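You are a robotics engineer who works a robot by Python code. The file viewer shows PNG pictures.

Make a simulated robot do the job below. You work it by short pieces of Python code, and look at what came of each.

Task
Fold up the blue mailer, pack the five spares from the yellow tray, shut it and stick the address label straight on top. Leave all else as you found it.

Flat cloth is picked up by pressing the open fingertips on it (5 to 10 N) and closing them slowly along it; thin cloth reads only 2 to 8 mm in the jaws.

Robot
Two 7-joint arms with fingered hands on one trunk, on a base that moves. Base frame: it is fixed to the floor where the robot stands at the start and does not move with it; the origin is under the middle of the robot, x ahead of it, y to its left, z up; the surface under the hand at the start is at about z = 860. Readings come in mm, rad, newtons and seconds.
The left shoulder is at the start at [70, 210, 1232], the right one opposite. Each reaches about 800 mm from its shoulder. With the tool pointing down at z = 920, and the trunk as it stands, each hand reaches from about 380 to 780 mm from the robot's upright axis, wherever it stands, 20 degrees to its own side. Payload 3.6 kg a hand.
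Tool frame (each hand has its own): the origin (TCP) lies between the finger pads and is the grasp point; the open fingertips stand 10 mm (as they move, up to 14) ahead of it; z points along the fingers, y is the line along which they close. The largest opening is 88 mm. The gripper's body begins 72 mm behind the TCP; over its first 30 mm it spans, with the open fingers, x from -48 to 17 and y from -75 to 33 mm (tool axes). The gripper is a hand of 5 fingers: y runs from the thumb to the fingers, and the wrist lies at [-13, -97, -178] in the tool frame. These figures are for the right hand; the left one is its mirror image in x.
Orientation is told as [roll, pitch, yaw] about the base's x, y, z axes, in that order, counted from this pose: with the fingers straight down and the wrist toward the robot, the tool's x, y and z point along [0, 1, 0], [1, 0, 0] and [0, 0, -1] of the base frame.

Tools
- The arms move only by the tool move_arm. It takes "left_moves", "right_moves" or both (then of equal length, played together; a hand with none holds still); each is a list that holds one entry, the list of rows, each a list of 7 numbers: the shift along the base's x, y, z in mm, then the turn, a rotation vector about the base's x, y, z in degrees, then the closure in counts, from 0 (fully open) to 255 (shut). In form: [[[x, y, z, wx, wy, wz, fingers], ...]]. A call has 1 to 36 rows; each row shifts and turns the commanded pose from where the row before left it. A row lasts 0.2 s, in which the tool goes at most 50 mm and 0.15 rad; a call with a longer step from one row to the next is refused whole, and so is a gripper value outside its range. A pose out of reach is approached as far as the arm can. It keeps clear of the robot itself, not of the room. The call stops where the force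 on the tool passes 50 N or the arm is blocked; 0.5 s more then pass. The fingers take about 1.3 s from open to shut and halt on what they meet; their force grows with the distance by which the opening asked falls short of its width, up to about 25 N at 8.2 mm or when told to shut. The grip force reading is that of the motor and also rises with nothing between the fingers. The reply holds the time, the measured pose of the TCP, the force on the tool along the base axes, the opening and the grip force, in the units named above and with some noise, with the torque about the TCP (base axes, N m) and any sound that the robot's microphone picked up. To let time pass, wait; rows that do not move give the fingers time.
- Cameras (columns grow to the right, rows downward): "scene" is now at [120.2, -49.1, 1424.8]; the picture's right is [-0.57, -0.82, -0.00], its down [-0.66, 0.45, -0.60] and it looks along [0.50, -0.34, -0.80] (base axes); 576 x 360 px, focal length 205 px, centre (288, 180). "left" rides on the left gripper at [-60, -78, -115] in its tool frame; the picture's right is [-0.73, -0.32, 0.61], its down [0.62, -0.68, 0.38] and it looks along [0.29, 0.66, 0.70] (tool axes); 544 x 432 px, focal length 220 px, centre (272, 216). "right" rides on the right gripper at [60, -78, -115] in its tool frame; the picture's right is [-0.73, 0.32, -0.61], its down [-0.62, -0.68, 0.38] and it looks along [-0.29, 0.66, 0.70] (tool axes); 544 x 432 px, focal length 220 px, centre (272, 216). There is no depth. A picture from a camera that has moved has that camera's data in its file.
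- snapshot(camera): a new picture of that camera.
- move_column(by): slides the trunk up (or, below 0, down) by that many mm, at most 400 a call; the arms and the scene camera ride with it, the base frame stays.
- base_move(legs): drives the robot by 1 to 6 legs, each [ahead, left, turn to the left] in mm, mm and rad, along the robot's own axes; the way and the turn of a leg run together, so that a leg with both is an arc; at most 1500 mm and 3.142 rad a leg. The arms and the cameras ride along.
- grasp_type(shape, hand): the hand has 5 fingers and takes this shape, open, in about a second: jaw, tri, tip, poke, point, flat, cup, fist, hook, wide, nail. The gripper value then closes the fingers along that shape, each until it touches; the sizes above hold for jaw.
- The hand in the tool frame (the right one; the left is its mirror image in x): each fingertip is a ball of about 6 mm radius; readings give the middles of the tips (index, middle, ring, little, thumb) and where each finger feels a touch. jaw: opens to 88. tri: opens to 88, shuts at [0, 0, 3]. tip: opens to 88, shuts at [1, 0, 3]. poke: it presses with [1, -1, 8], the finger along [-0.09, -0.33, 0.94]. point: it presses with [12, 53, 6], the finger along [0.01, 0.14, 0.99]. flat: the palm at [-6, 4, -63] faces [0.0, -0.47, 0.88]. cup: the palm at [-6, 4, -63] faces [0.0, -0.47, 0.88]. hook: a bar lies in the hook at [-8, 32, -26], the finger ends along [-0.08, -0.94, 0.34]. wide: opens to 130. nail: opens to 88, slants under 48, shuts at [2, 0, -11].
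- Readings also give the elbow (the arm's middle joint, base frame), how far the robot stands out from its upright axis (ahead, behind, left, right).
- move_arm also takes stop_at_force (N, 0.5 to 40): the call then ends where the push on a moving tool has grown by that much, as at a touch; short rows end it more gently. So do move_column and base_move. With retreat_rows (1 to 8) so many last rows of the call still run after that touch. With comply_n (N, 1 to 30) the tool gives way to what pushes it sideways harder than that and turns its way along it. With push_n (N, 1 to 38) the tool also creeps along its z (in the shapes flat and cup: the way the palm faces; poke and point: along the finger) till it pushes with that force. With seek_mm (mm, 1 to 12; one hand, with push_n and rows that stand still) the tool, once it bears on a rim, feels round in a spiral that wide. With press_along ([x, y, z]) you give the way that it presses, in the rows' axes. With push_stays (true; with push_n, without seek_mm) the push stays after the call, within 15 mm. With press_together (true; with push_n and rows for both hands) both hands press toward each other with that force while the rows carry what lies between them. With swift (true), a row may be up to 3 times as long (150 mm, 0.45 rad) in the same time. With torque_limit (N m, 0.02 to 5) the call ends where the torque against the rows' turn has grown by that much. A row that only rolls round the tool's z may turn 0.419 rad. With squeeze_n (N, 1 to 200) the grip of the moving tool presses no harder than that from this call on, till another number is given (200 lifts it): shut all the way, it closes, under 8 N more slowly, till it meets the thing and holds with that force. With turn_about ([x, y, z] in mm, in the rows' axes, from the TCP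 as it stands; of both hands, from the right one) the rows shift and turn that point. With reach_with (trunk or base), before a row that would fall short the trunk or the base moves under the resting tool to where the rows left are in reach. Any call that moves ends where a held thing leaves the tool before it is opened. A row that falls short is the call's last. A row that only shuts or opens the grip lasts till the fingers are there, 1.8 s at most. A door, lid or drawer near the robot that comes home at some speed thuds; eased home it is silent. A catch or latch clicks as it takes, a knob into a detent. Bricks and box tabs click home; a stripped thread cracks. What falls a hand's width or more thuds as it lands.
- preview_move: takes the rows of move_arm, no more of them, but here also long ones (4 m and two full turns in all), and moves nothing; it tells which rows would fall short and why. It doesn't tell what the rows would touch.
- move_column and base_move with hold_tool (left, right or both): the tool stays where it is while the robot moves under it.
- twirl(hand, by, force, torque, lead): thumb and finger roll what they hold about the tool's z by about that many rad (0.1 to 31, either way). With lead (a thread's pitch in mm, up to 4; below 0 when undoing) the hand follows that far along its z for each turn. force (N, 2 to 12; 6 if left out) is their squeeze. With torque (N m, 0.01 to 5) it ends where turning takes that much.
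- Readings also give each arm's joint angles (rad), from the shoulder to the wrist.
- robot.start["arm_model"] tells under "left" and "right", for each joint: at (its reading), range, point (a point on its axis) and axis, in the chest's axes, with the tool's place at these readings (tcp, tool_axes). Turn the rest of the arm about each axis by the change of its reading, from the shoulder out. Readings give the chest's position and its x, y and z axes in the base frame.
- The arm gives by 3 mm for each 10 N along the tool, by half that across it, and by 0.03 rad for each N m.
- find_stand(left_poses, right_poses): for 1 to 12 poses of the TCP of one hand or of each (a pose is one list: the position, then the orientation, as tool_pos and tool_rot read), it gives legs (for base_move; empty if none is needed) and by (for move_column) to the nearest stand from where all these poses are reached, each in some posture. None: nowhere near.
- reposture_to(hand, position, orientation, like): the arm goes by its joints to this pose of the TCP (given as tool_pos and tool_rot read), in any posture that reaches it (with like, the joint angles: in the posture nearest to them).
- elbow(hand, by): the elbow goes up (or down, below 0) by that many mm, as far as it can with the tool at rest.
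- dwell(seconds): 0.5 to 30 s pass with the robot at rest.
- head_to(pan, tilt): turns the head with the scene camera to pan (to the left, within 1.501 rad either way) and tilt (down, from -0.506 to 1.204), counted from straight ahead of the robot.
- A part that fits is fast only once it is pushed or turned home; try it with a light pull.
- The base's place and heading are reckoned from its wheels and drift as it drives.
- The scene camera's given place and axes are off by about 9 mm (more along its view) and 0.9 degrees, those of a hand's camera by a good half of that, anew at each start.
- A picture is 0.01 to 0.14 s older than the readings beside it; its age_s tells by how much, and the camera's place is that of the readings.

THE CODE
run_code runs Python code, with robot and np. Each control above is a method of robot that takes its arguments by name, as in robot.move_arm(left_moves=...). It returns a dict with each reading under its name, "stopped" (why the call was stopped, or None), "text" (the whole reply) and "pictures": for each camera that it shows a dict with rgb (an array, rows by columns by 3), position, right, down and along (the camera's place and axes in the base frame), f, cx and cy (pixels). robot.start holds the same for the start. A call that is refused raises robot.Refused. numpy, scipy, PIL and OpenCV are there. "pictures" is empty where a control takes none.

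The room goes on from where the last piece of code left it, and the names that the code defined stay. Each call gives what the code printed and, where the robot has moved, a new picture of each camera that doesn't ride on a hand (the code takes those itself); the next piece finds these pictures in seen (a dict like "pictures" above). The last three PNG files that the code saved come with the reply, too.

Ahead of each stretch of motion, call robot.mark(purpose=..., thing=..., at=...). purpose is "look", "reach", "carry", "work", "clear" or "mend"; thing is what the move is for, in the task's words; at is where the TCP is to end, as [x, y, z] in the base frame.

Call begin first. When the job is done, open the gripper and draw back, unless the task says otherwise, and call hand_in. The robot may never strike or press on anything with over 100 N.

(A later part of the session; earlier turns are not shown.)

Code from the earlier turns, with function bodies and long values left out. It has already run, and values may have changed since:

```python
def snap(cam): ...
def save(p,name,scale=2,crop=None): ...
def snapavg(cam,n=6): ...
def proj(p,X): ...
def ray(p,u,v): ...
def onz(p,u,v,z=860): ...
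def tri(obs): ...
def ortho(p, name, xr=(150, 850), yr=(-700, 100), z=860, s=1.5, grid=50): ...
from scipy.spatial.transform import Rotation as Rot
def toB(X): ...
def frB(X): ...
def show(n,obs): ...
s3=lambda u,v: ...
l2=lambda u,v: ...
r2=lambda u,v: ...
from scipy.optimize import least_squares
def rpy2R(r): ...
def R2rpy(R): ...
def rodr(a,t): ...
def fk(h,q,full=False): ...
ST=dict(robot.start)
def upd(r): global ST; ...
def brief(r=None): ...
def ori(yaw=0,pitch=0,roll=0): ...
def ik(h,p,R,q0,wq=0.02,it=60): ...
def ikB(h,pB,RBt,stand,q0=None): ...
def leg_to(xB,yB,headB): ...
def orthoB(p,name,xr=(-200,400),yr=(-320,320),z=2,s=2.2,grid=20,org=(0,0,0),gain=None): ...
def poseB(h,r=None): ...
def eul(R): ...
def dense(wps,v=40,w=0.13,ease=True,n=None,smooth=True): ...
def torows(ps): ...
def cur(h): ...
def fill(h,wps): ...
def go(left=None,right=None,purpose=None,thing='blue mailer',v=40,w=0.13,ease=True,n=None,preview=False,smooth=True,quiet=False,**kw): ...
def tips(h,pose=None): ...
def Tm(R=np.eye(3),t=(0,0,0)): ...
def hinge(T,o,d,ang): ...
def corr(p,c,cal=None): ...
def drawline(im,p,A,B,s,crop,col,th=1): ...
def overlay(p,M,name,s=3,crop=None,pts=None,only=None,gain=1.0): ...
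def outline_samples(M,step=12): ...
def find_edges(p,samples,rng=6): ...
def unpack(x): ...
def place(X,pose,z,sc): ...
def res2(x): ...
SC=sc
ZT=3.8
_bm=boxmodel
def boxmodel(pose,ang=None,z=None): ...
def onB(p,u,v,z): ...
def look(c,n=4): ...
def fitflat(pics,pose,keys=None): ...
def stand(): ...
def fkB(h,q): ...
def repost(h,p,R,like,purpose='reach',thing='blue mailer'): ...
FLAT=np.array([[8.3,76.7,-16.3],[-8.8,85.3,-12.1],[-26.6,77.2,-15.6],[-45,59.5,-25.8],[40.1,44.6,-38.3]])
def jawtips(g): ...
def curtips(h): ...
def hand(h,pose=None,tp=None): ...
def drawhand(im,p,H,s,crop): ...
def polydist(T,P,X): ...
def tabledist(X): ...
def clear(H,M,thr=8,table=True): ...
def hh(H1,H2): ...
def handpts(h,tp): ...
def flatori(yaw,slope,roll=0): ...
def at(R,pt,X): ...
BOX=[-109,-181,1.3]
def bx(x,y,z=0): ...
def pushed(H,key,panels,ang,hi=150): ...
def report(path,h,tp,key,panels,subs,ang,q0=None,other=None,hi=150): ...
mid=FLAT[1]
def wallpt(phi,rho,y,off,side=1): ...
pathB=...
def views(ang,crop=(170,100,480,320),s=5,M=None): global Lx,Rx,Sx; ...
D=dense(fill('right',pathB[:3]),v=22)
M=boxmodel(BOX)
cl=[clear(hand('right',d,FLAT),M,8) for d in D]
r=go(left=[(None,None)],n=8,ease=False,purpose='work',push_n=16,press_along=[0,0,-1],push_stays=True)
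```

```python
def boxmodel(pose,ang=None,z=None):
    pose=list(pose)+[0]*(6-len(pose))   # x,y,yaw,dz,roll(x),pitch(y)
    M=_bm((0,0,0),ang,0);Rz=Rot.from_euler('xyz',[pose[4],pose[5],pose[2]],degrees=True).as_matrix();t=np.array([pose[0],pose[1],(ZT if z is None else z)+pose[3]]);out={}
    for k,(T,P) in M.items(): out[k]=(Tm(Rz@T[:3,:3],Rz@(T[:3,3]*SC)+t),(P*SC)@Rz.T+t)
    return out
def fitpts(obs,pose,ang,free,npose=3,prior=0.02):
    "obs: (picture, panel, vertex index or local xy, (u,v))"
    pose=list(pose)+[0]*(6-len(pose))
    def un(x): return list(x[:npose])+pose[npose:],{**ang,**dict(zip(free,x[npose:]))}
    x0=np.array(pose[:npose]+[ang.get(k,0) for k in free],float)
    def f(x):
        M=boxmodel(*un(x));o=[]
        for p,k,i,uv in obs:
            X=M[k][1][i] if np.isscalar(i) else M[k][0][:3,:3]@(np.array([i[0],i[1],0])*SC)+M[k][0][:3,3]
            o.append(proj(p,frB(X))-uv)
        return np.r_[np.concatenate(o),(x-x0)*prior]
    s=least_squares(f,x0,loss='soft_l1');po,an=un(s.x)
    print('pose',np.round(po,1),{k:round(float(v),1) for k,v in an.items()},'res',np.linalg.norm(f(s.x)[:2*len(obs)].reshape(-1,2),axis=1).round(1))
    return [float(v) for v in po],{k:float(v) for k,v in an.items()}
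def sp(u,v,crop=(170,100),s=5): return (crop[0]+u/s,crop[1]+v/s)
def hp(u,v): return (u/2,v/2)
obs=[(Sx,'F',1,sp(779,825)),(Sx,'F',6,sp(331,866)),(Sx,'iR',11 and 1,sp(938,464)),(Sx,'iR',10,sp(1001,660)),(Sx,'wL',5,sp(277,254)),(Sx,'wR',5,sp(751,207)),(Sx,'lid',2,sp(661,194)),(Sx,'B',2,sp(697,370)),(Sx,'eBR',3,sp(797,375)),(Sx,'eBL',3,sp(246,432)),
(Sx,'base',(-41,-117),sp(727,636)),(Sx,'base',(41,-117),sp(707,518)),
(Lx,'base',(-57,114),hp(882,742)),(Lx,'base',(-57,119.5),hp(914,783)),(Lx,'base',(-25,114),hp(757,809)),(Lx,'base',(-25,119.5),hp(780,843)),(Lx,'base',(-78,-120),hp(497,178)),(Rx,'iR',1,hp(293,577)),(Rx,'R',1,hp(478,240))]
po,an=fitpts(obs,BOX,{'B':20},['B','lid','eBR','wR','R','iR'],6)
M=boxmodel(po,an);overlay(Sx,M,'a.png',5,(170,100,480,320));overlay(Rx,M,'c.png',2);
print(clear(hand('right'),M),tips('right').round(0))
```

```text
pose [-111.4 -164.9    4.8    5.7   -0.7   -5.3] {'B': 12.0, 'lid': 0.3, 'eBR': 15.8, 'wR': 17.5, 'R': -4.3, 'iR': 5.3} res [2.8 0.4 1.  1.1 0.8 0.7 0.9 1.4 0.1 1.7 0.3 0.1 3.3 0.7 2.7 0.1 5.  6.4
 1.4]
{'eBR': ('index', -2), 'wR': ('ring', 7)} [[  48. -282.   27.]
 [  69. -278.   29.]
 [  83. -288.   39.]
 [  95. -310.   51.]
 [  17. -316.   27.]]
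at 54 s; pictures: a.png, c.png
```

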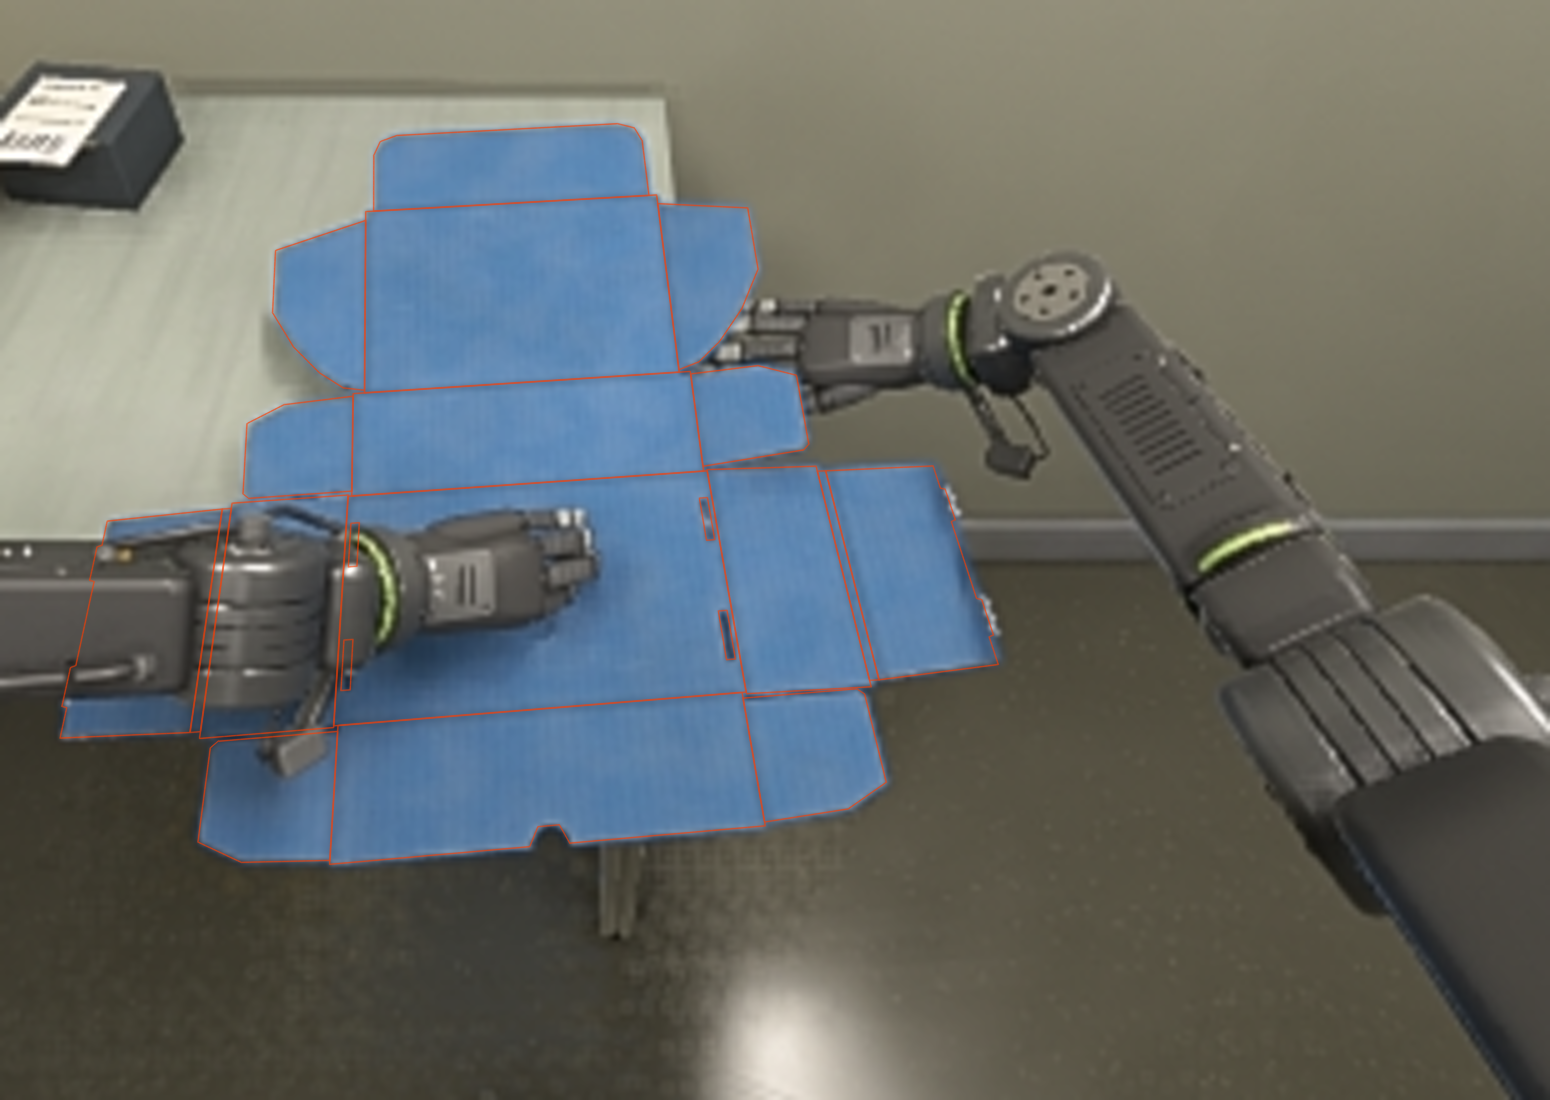

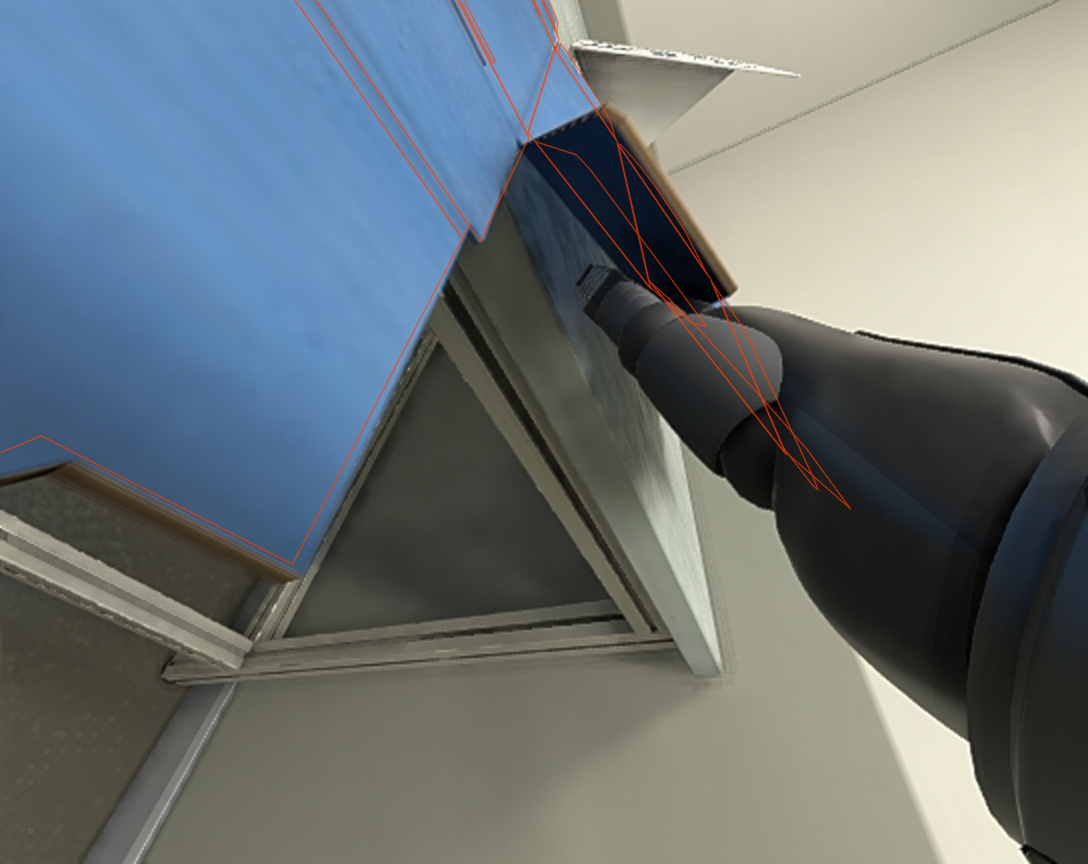

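```python
FLAT=np.array([[9.5,80.5,-20.5],[-9.2,86.3,-13.3],[-27.2,80,-17.9],[-46.4,61.6,-28.1],[34,47.3,-40.1]]);mid=FLAT[1];th=FLAT[4]
BOX=[-111,-165,4.8]
pathB=[at(flatori(80,9,-6),th,wallpt(22,66,-88,8)),
 at(flatori(82,9,-10),th,wallpt(38,64,-75,8)),
 at(flatori(84,10,-14),th,wallpt(55,62,-70,8)),
 at(flatori(84,10,-14),th,wallpt(72,62,-70,8)),
 at(flatori(84,10,-14),th,wallpt(90,62,-72,8)),
 at(flatori(84,10,-14),th,wallpt(105,62,-75,8)),
 at(flatori(84,10,-14),th,wallpt(120,62,-75,8))]
report(pathB,'right',FLAT,'B',['B','lid'],['eBR','wR'],{},other=hand('left'))
M=boxmodel(po,an)
print([clear(hand('right',d,FLAT),M,6) for d in dense(fill('right',pathB[:1]),v=14)])
D=go(right=pathB,preview=True,v=18)
```

```text
[  71. -278.  -28.] (np.float64(30.0), 'B', 'thumb', [69.0, -119.0, -9.0]) {'eBR': np.float64(27.0), 'wR': None} {'table': ('middle', 6)} ik 39 0.0 {'base': ('index', 4)} (127, 'thumb', 'ring')
[  66. -265.  -10.] (np.float64(50.0), 'B', 'thumb', [73.0, -121.0, -13.0]) {'eBR': np.float64(9.0), 'wR': np.float64(0.0)} {} ik 6 0.14 {'base': ('index', 4)} (113, 'thumb', 'ring')
[  57. -260.    7.] (np.float64(65.0), 'B', 'thumb', [77.0, -120.0, -13.0]) {'eBR': None, 'wR': np.float64(3.0)} {} ik 0 0.33 {'base': ('index', 4)} (100, 'thumb', 'little')
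[  41. -262.   17.] (np.float64(77.0), 'B', 'thumb', [77.0, -115.0, -12.0]) {'eBR': None, 'wR': np.float64(5.0)} {} ik 0 0.4 {'base': ('index', 4)} (86, 'thumb', 'little')
[  23. -265.   23.] (np.float64(91.0), 'B', 'thumb', [78.0, -117.0, -11.0]) {'eBR': None, 'wR': np.float64(2.0)} {} ik 0 0.44 {'base': ('index', 4)} (71, 'thumb', 'little')
[   7. -270.   23.] (np.float64(105.0), 'B', 'thumb', [62.0, -75.0, -8.0]) {'eBR': None, 'wR': None} {} ik 0 0.46 {'base': ('index', 4)} (60, 'thumb', 'little')
[  -9. -271.   18.] (np.float64(120.0), 'B', 'thumb', [62.0, -75.0, -8.0]) {'eBR': None, 'wR': None} {} ik 0 0.49 {'base': ('index', 4)} (48, 'thumb', 'little')
[{'eBR': ('index', -1)}, {'eBR': ('index', -2)}, {'B': ('index', 6), 'eBR': ('thumb', -4), 'wR': ('ring', 5)}, {'B': ('index', 2), 'eBR': ('thumb', -7), 'lid': ('index', 6), 'wR': ('index', 4)}, {'B': ('index', 1), 'eBR': ('thumb', -9), 'lid': ('index', 3), 'wR': ('index', 2)}, {'B': ('thumb', 0), 'eBR': ('thumb', -10), 'lid': ('index', 2), 'wR': ('index', 1)}, {'B': ('thumb', -1), 'eBR': ('thumb', -9), 'lid': ('index', 2), 'wR': ('index', 2)}, {'B': ('thumb', -2), 'eBR': ('thumb', -9), 'lid': ('index', 2), 'wR': ('index', 2)}, {'B': ('thumb', -2), 'eBR': ('thumb', -8), 'lid': ('index', 3), 'wR': ('index', 3), 'table': ('middle', 6)}]
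13 rows; right hand would fall short: row 4, 5, 6 (row 4: the arm is stretched; short by 14.0 mm and 0.052 rad; another posture of the arm reaches the last pose; with reach_with the robot looks for a place from which the rows are in reach)
right fingertips at the last pose, as now bent (base frame): [[291.0, -563.0, 922.0], [312.0, -560.0, 922.0], [326.0, -571.0, 931.0], [338.0, -597.0, 936.0], [256.0, -592.0, 923.0]]
at 56 s; pictures: scene
```

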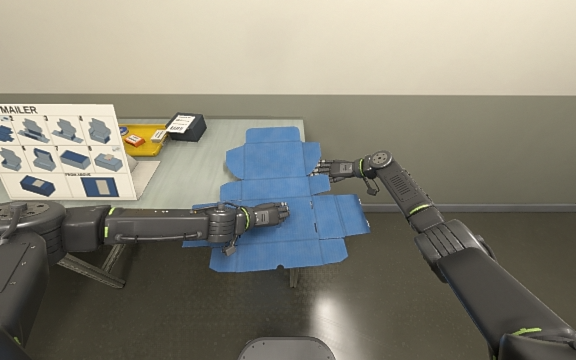

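```python
r=upd(robot.snapshot(camera='scene'));brief(r)
pathB=[at(flatori(74,13,-14),th,wallpt(24,64,-92,8)),
 at(flatori(76,12,-16),th,wallpt(38,62,-80,8)),
 at(flatori(80,11,-16),th,wallpt(55,61,-74,8)),
 at(flatori(82,10,-14),th,wallpt(72,61,-72,8)),
 at(flatori(84,10,-14),th,wallpt(90,62,-72,8)),
 at(flatori(84,10,-14),th,wallpt(105,62,-75,8)),
 at(flatori(84,10,-14),th,wallpt(120,62,-75,8))]
q=ST['right_joint angles']
for w in pathB[:3]:
    q,e,er,mg=ikB('right',w[0],w[1],stand(),q);print(round(e),round(mg,2),q.round(2),clear(hand('right',w,FLAT),{k:M[k] for k in('R','iR')}))
Sx=look('scene',2);Rx=look('right',1);overlay(Sx,M,'a.png',5,(170,100,480,320));overlay(Rx,M,'c.png',2);
```

```text
t None stopped None
0 0.43 [ 0.99  0.21 -0.89  0.49  1.81 -0.95 -1.74] {}
0 0.47 [ 0.96  0.27 -0.92  0.66  1.81 -0.92 -1.68] {}
0 0.44 [ 0.98  0.3  -0.98  0.72  1.87 -0.96 -1.69] {}
at 58 s; pictures: a.png, c.png
```

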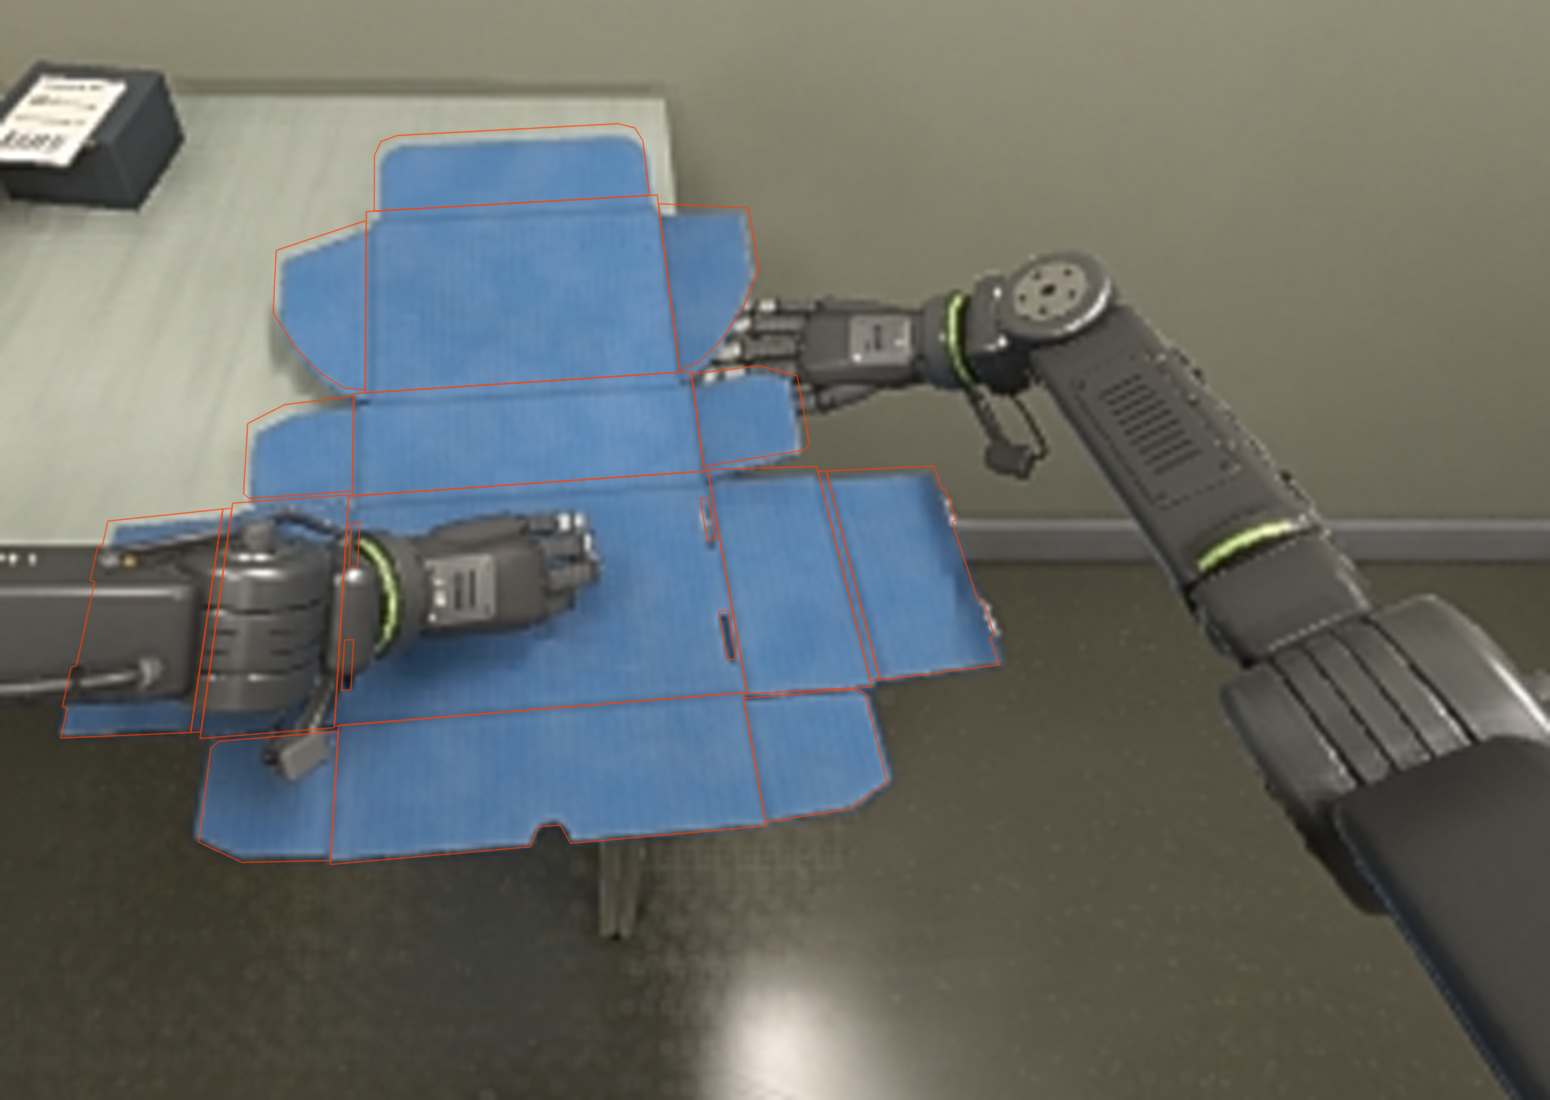

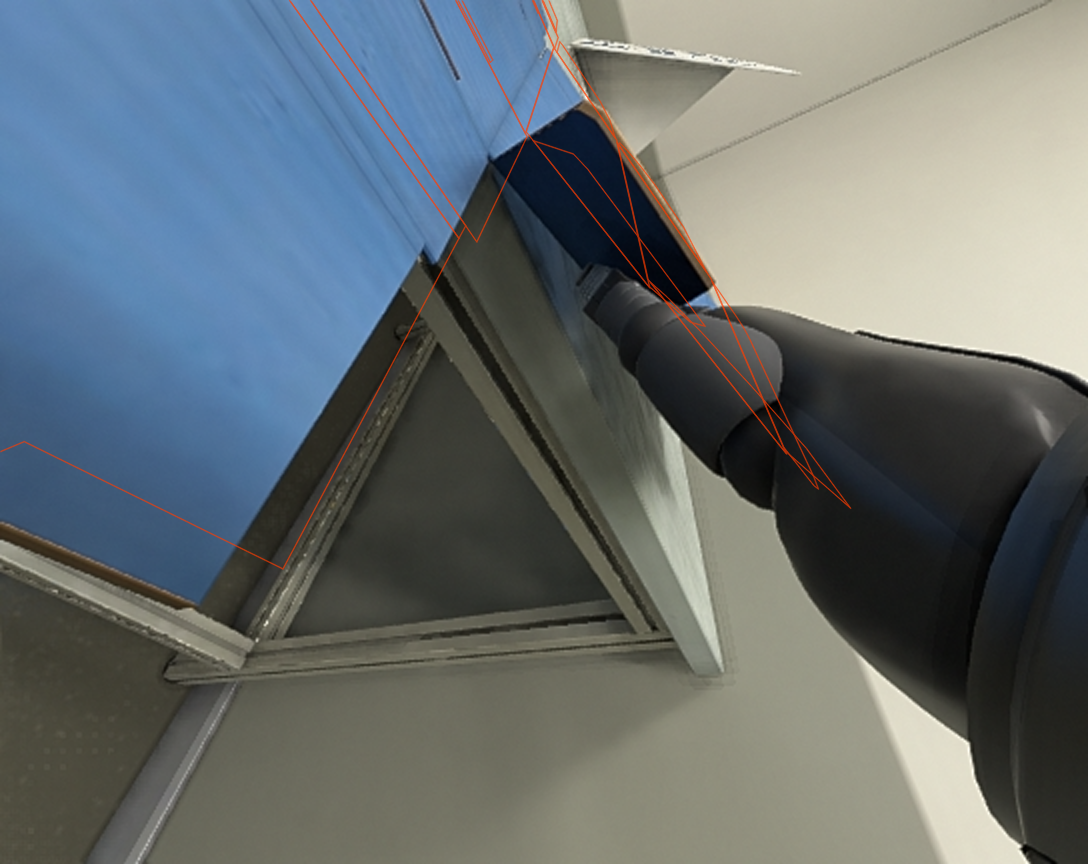

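```python
BOX=[-111.5,-164.5,4.5]
w0=at(flatori(72,14,-14),FLAT[0],(58,-281,13))
print(tips('right',w0).round(0),ikB('right',w0[0],w0[1],stand(),ST['right_joint angles'])[1:])
r=go(left=[(None,None)],n=1,ease=False,purpose='work',push_n=20,press_along=[0,0,-1],push_stays=True,quiet=True)
r=go(right=[w0]+pathB[:3],purpose='work',v=13)
views({'B':64})
```

```text
[[  58. -280.   14.]
 [  79. -279.   12.]
 [  93. -290.   19.]
 [ 105. -314.   29.]
 [  24. -310.   18.]] (np.float64(3.228085657724633e-13), np.float64(1.0335428518405422e-15), np.float64(0.4357068044800103))
t 61.9 stopped None
left B [-110.6 -142.2   13.5] rot [ 0.7   -0.044 -1.796] F [-4.4  6.8 17. ] gap 78.5 gf 0.1 q [ 1.17  0.79 -1.84  1.98  0.17 -0.46  0.19]
right B [  58.1 -266.3    9.3] rot [-0.284 -0.278  1.302] F [ 6.8 -3.2 -3.3] gap 0.0 gf 0.1 q [ 0.88  0.23 -0.65  0.77  1.53 -1.06 -1.62]
 err right [2.6 1.7 1. ] [-0.1  0.1 -0.8]
['left_still pressing with: 20', 'left_touch: [[-8.8, 45.7, 9.4], -, -, -, -]', 'right_touch: [[12.4, 81.0, -24.8], [-6.4, 74.1, -37.8], -, -, [43.3, 52.1, -41.6]]', "right joints allow a turn about the tool's z of: [2.094, -0.349]"]
at 63 s; pictures: scene, a.png, b.png, c.png
```

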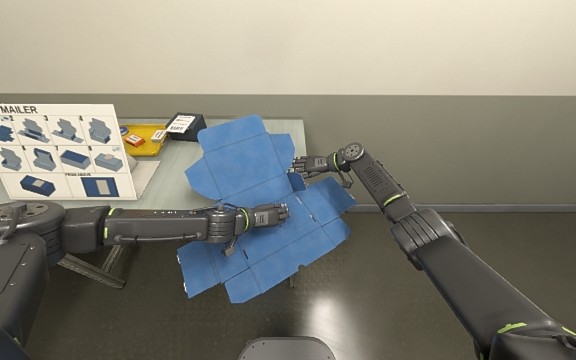

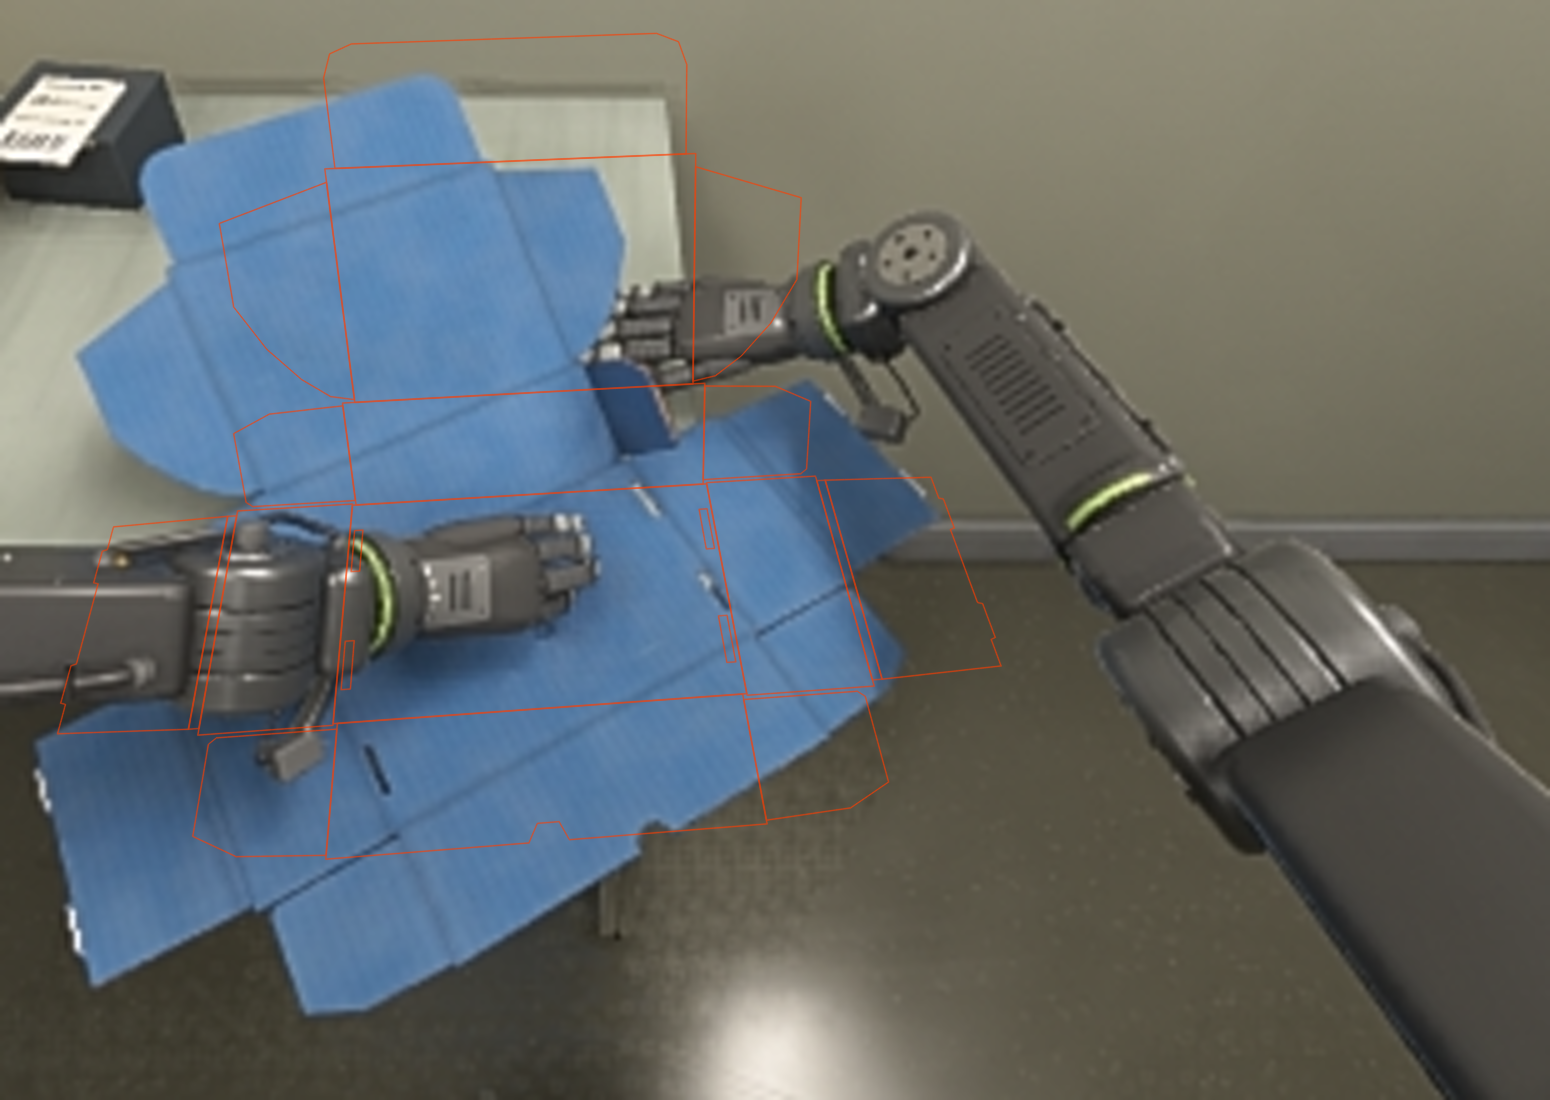

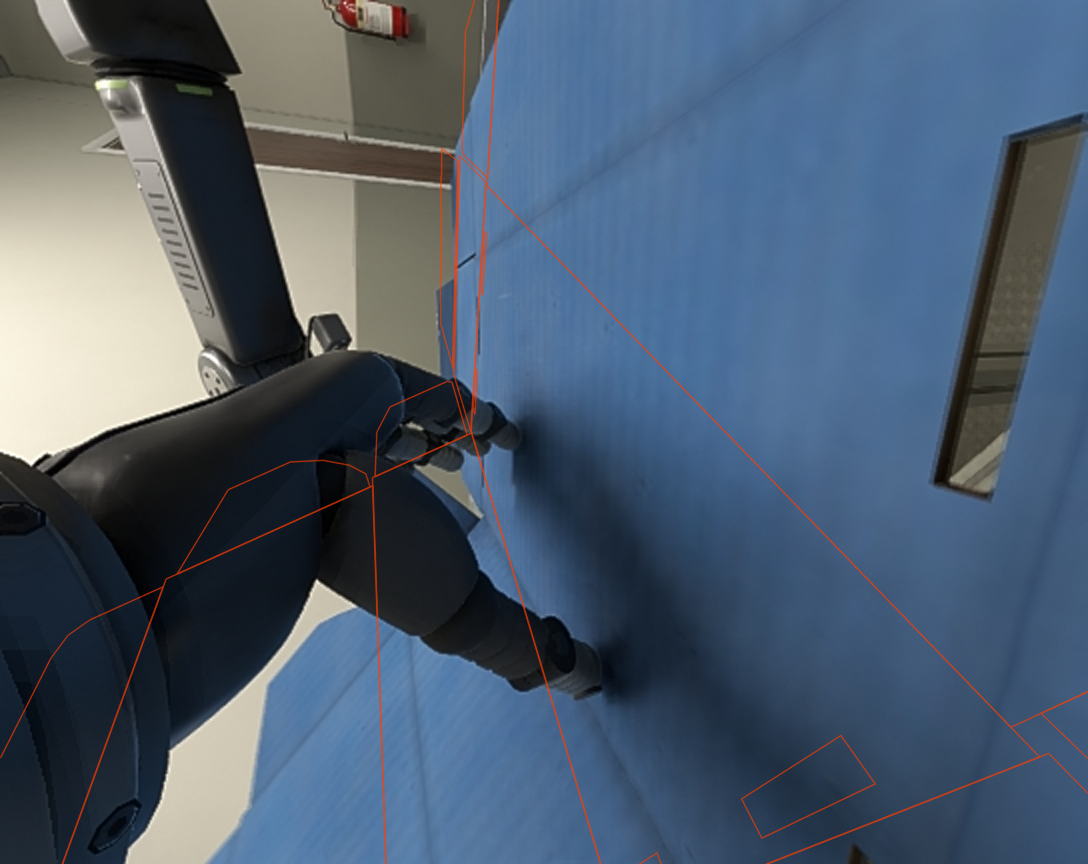

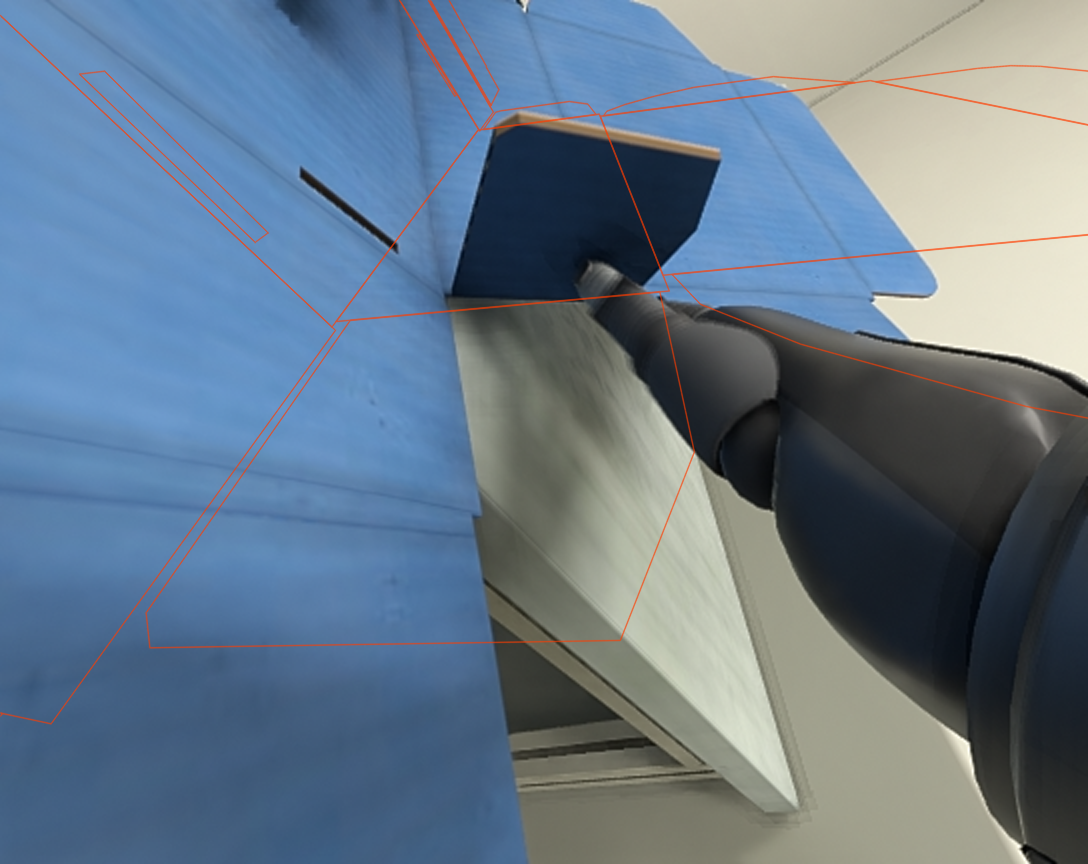

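```python
print(r['left_fingertips'],r['right_fingertips'],r['left_wrist_torque'],r['right_wrist_torque'])
obs=[(Sx,'F',1,sp(832,735)),(Sx,'F',6,sp(456,966)),(Sx,'iR',1,sp(810,380)),(Sx,'iL',1,sp(94,987)),(Sx,'iL',10,sp(37,745)),(Sx,'wL',5,sp(77,357)),(Sx,'wR',5,sp(597,170)),(Sx,'lid',2,sp(495,163)),(Sx,'lid',1,sp(167,267)),(Sx,'eBR',1,sp(677,446)),
(Sx,'base',(-41,-117),sp(714,592)),(Sx,'base',(41,-117),sp(645,500)),(Sx,'base',(-41,117),sp(377,770)),(Sx,'base',(-78,120),sp(398,836)),
(Lx,'base',(-57,114),hp(1004,135)),(Lx,'base',(-25,114),hp(932,485)),(Lx,'base',(-25,119.5),hp(993,501)),(Rx,'R',1,hp(481,517)),(Rx,'base',(78,-120),hp(447,296)),(Rx,'eBR',3,hp(721,149)),(Rx,'eBR',2,hp(516,112)),(Rx,'lid',2,hp(871,293))]
po,an=fitpts(obs,[-111,-165,28],{'B':35,'eBR':55},['B','lid','eBR','wR','R','iR','L'],6)
M=boxmodel(po,an);overlay(Sx,M,'a.png',5,(170,100,480,320));overlay(Rx,M,'c.png',2);
print(clear(hand('right'),M),tips('right').round(0),clear(hand('left'),M),tips('left').round(0))
for k,i in(('base',0),('base',1),('base',2),('base',3),('B',1),('B',2)):print(k,i,M[k][1][i].round(0))
```

```text
[[-5.9, 40.0, 4.4], [8.4, 50.5, 3.1], [23.2, 49.3, -1.1], [35.7, 47.9, -15.9], [0.2, -49.7, 0.7]] [[7.9, 82.9, -20.8], [-9.5, 88.3, -15.3], [-27.5, 82.1, -20.0], [-46.0, 62.2, -28.7], [34.3, 47.6, -40.8]] [-0.69, 0.25, -0.16] [0.01, 0.2, -0.32]
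pose [-1.334e+02 -1.570e+02  3.010e+01  1.100e+00 -1.000e-01  1.000e+00] {'B': 44.8, 'eBR': 75.3, 'lid': -1.4, 'wR': 9.5, 'R': -0.1, 'iR': 4.3, 'L': -1.5} res [0.3 0.6 0.4 1.3 0.9 1.3 0.1 0.7 1.  1.4 0.3 0.3 0.9 1.  1.3 1.9 2.  2.9
 1.8 0.2 0.3 4.8]
{'B': ('index', 2), 'eBR': ('thumb', 2), 'wR': ('index', -1)} [[  49. -191.   49.]
 [  67. -187.   50.]
 [  83. -196.   58.]
 [  97. -220.   65.]
 [  16. -226.   51.]] {'base': ('index', -2), 'table': ('index', 1)} [[-113. -182.    8.]
 [-103. -193.   19.]
 [ -94. -191.   31.]
 [ -94. -189.   51.]
 [-110.  -93.   11.]]
base 0 [-127.  -14.    3.]
base 1 [  -7. -223.    4.]
base 2 [-139. -300.    6.]
base 3 [-260.  -91.    6.]
B 1 [-80.  11.  55.]
B 2 [  39. -194.   56.]
at 63 s; pictures: a.png, c.png
```

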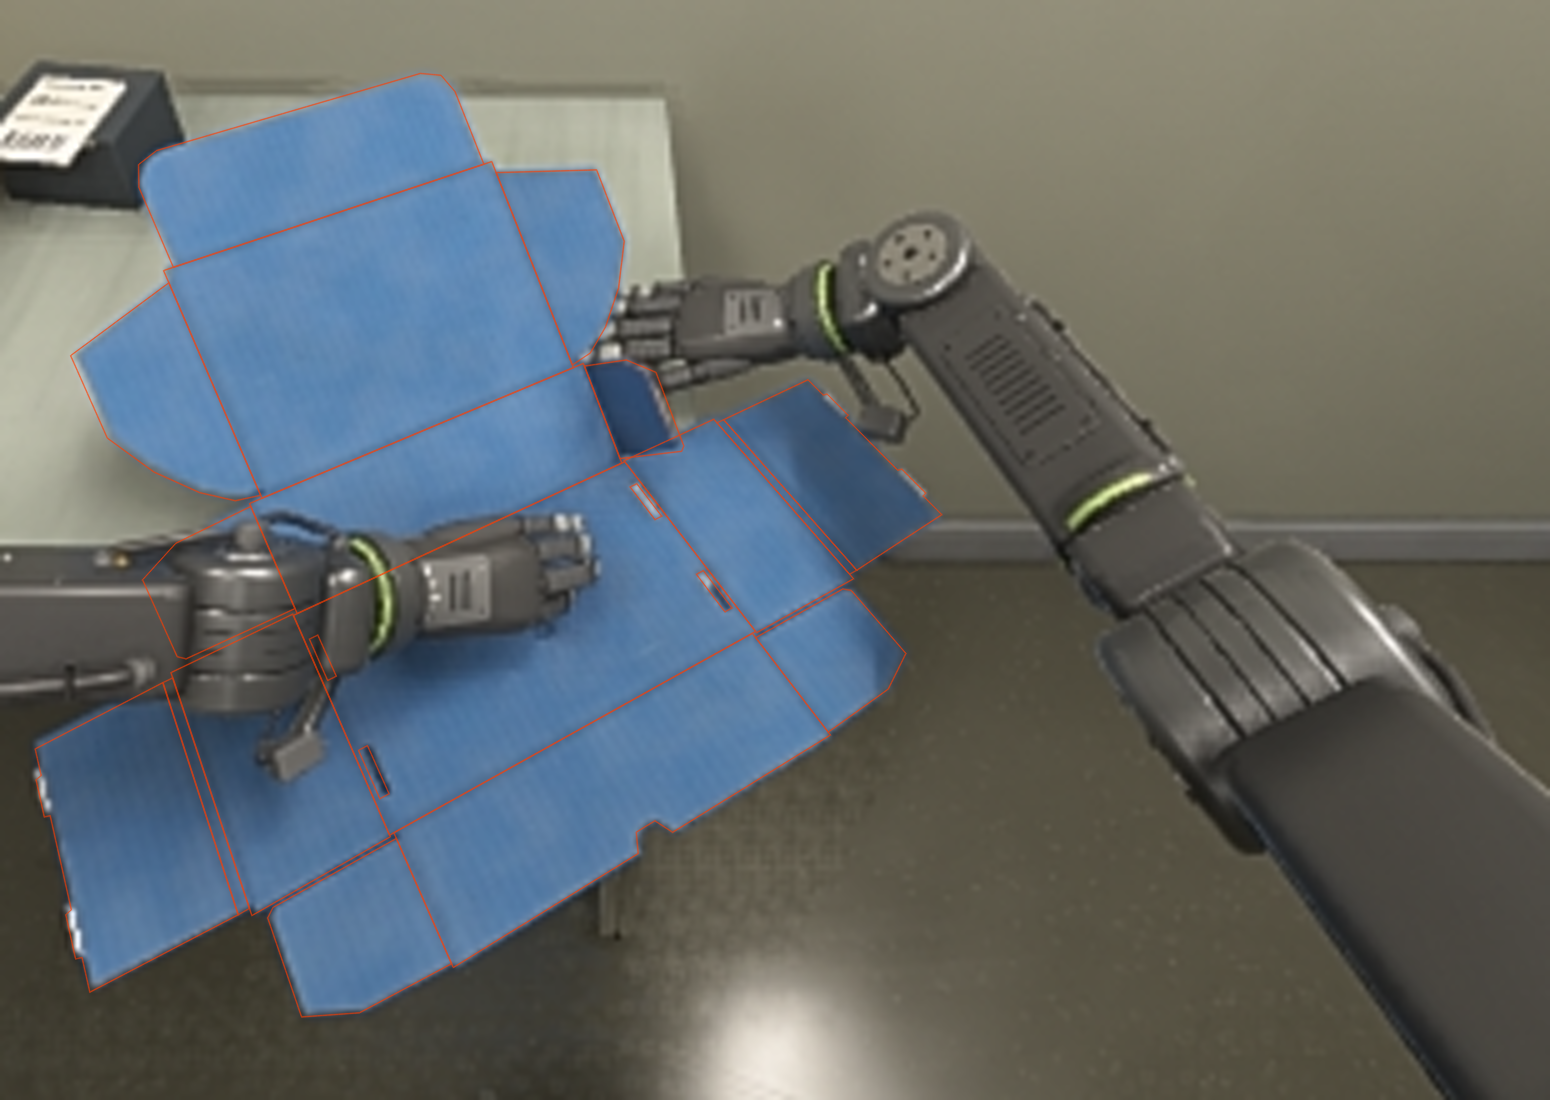

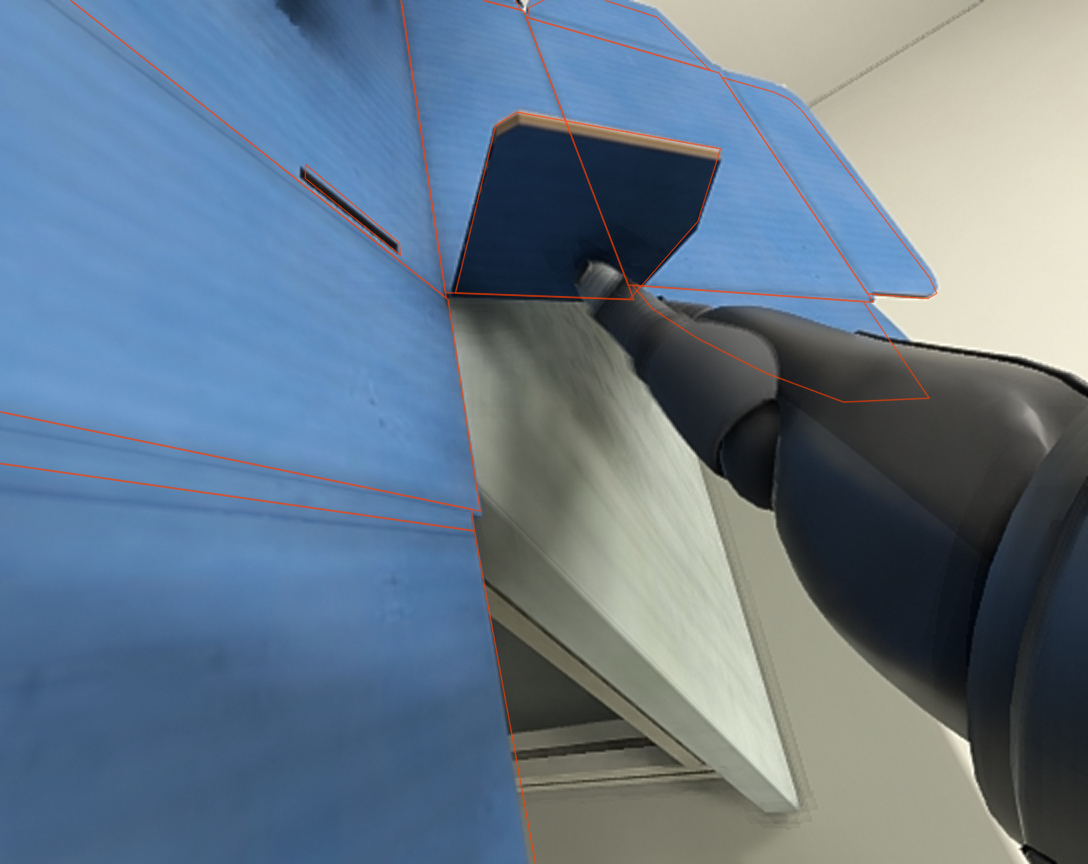

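```python
p,R=poseB('right')
r=go(right=[(p+[14,-14,-10],R),(p+[8,-70,-14],R),(p+[-15,-150,5],flatori(70,14,-10))],purpose='clear',v=22)
views(None)
```

```text
t 65.4 stopped None
left B [-110.9 -146.1   11.1] rot [ 0.703 -0.048 -1.796] F [-3.2  2.9 20.1] gap 78.4 gf 0.0 q [ 1.16  0.78 -1.83  1.96  0.16 -0.45  0.19]
right B [  39.6 -416.    18.1] rot [-0.182 -0.247  1.113] F [-0.4  0.9 -0.3] gap 0.0 gf 0.1 q [ 0.83  0.51 -0.6   0.86  1.63 -1.16 -1.54]
 err right [-3.4  0.3  3.8] [ 0.3 -0.5  1.1]
['left_still pressing with: 20', 'left_touch: [[-7.4, 45.0, 9.6], -, -, -, -]', "right joints allow a turn about the tool's z of: [2.269, -0.349]"]
at 66 s; pictures: scene, a.png, b.png, c.png
```

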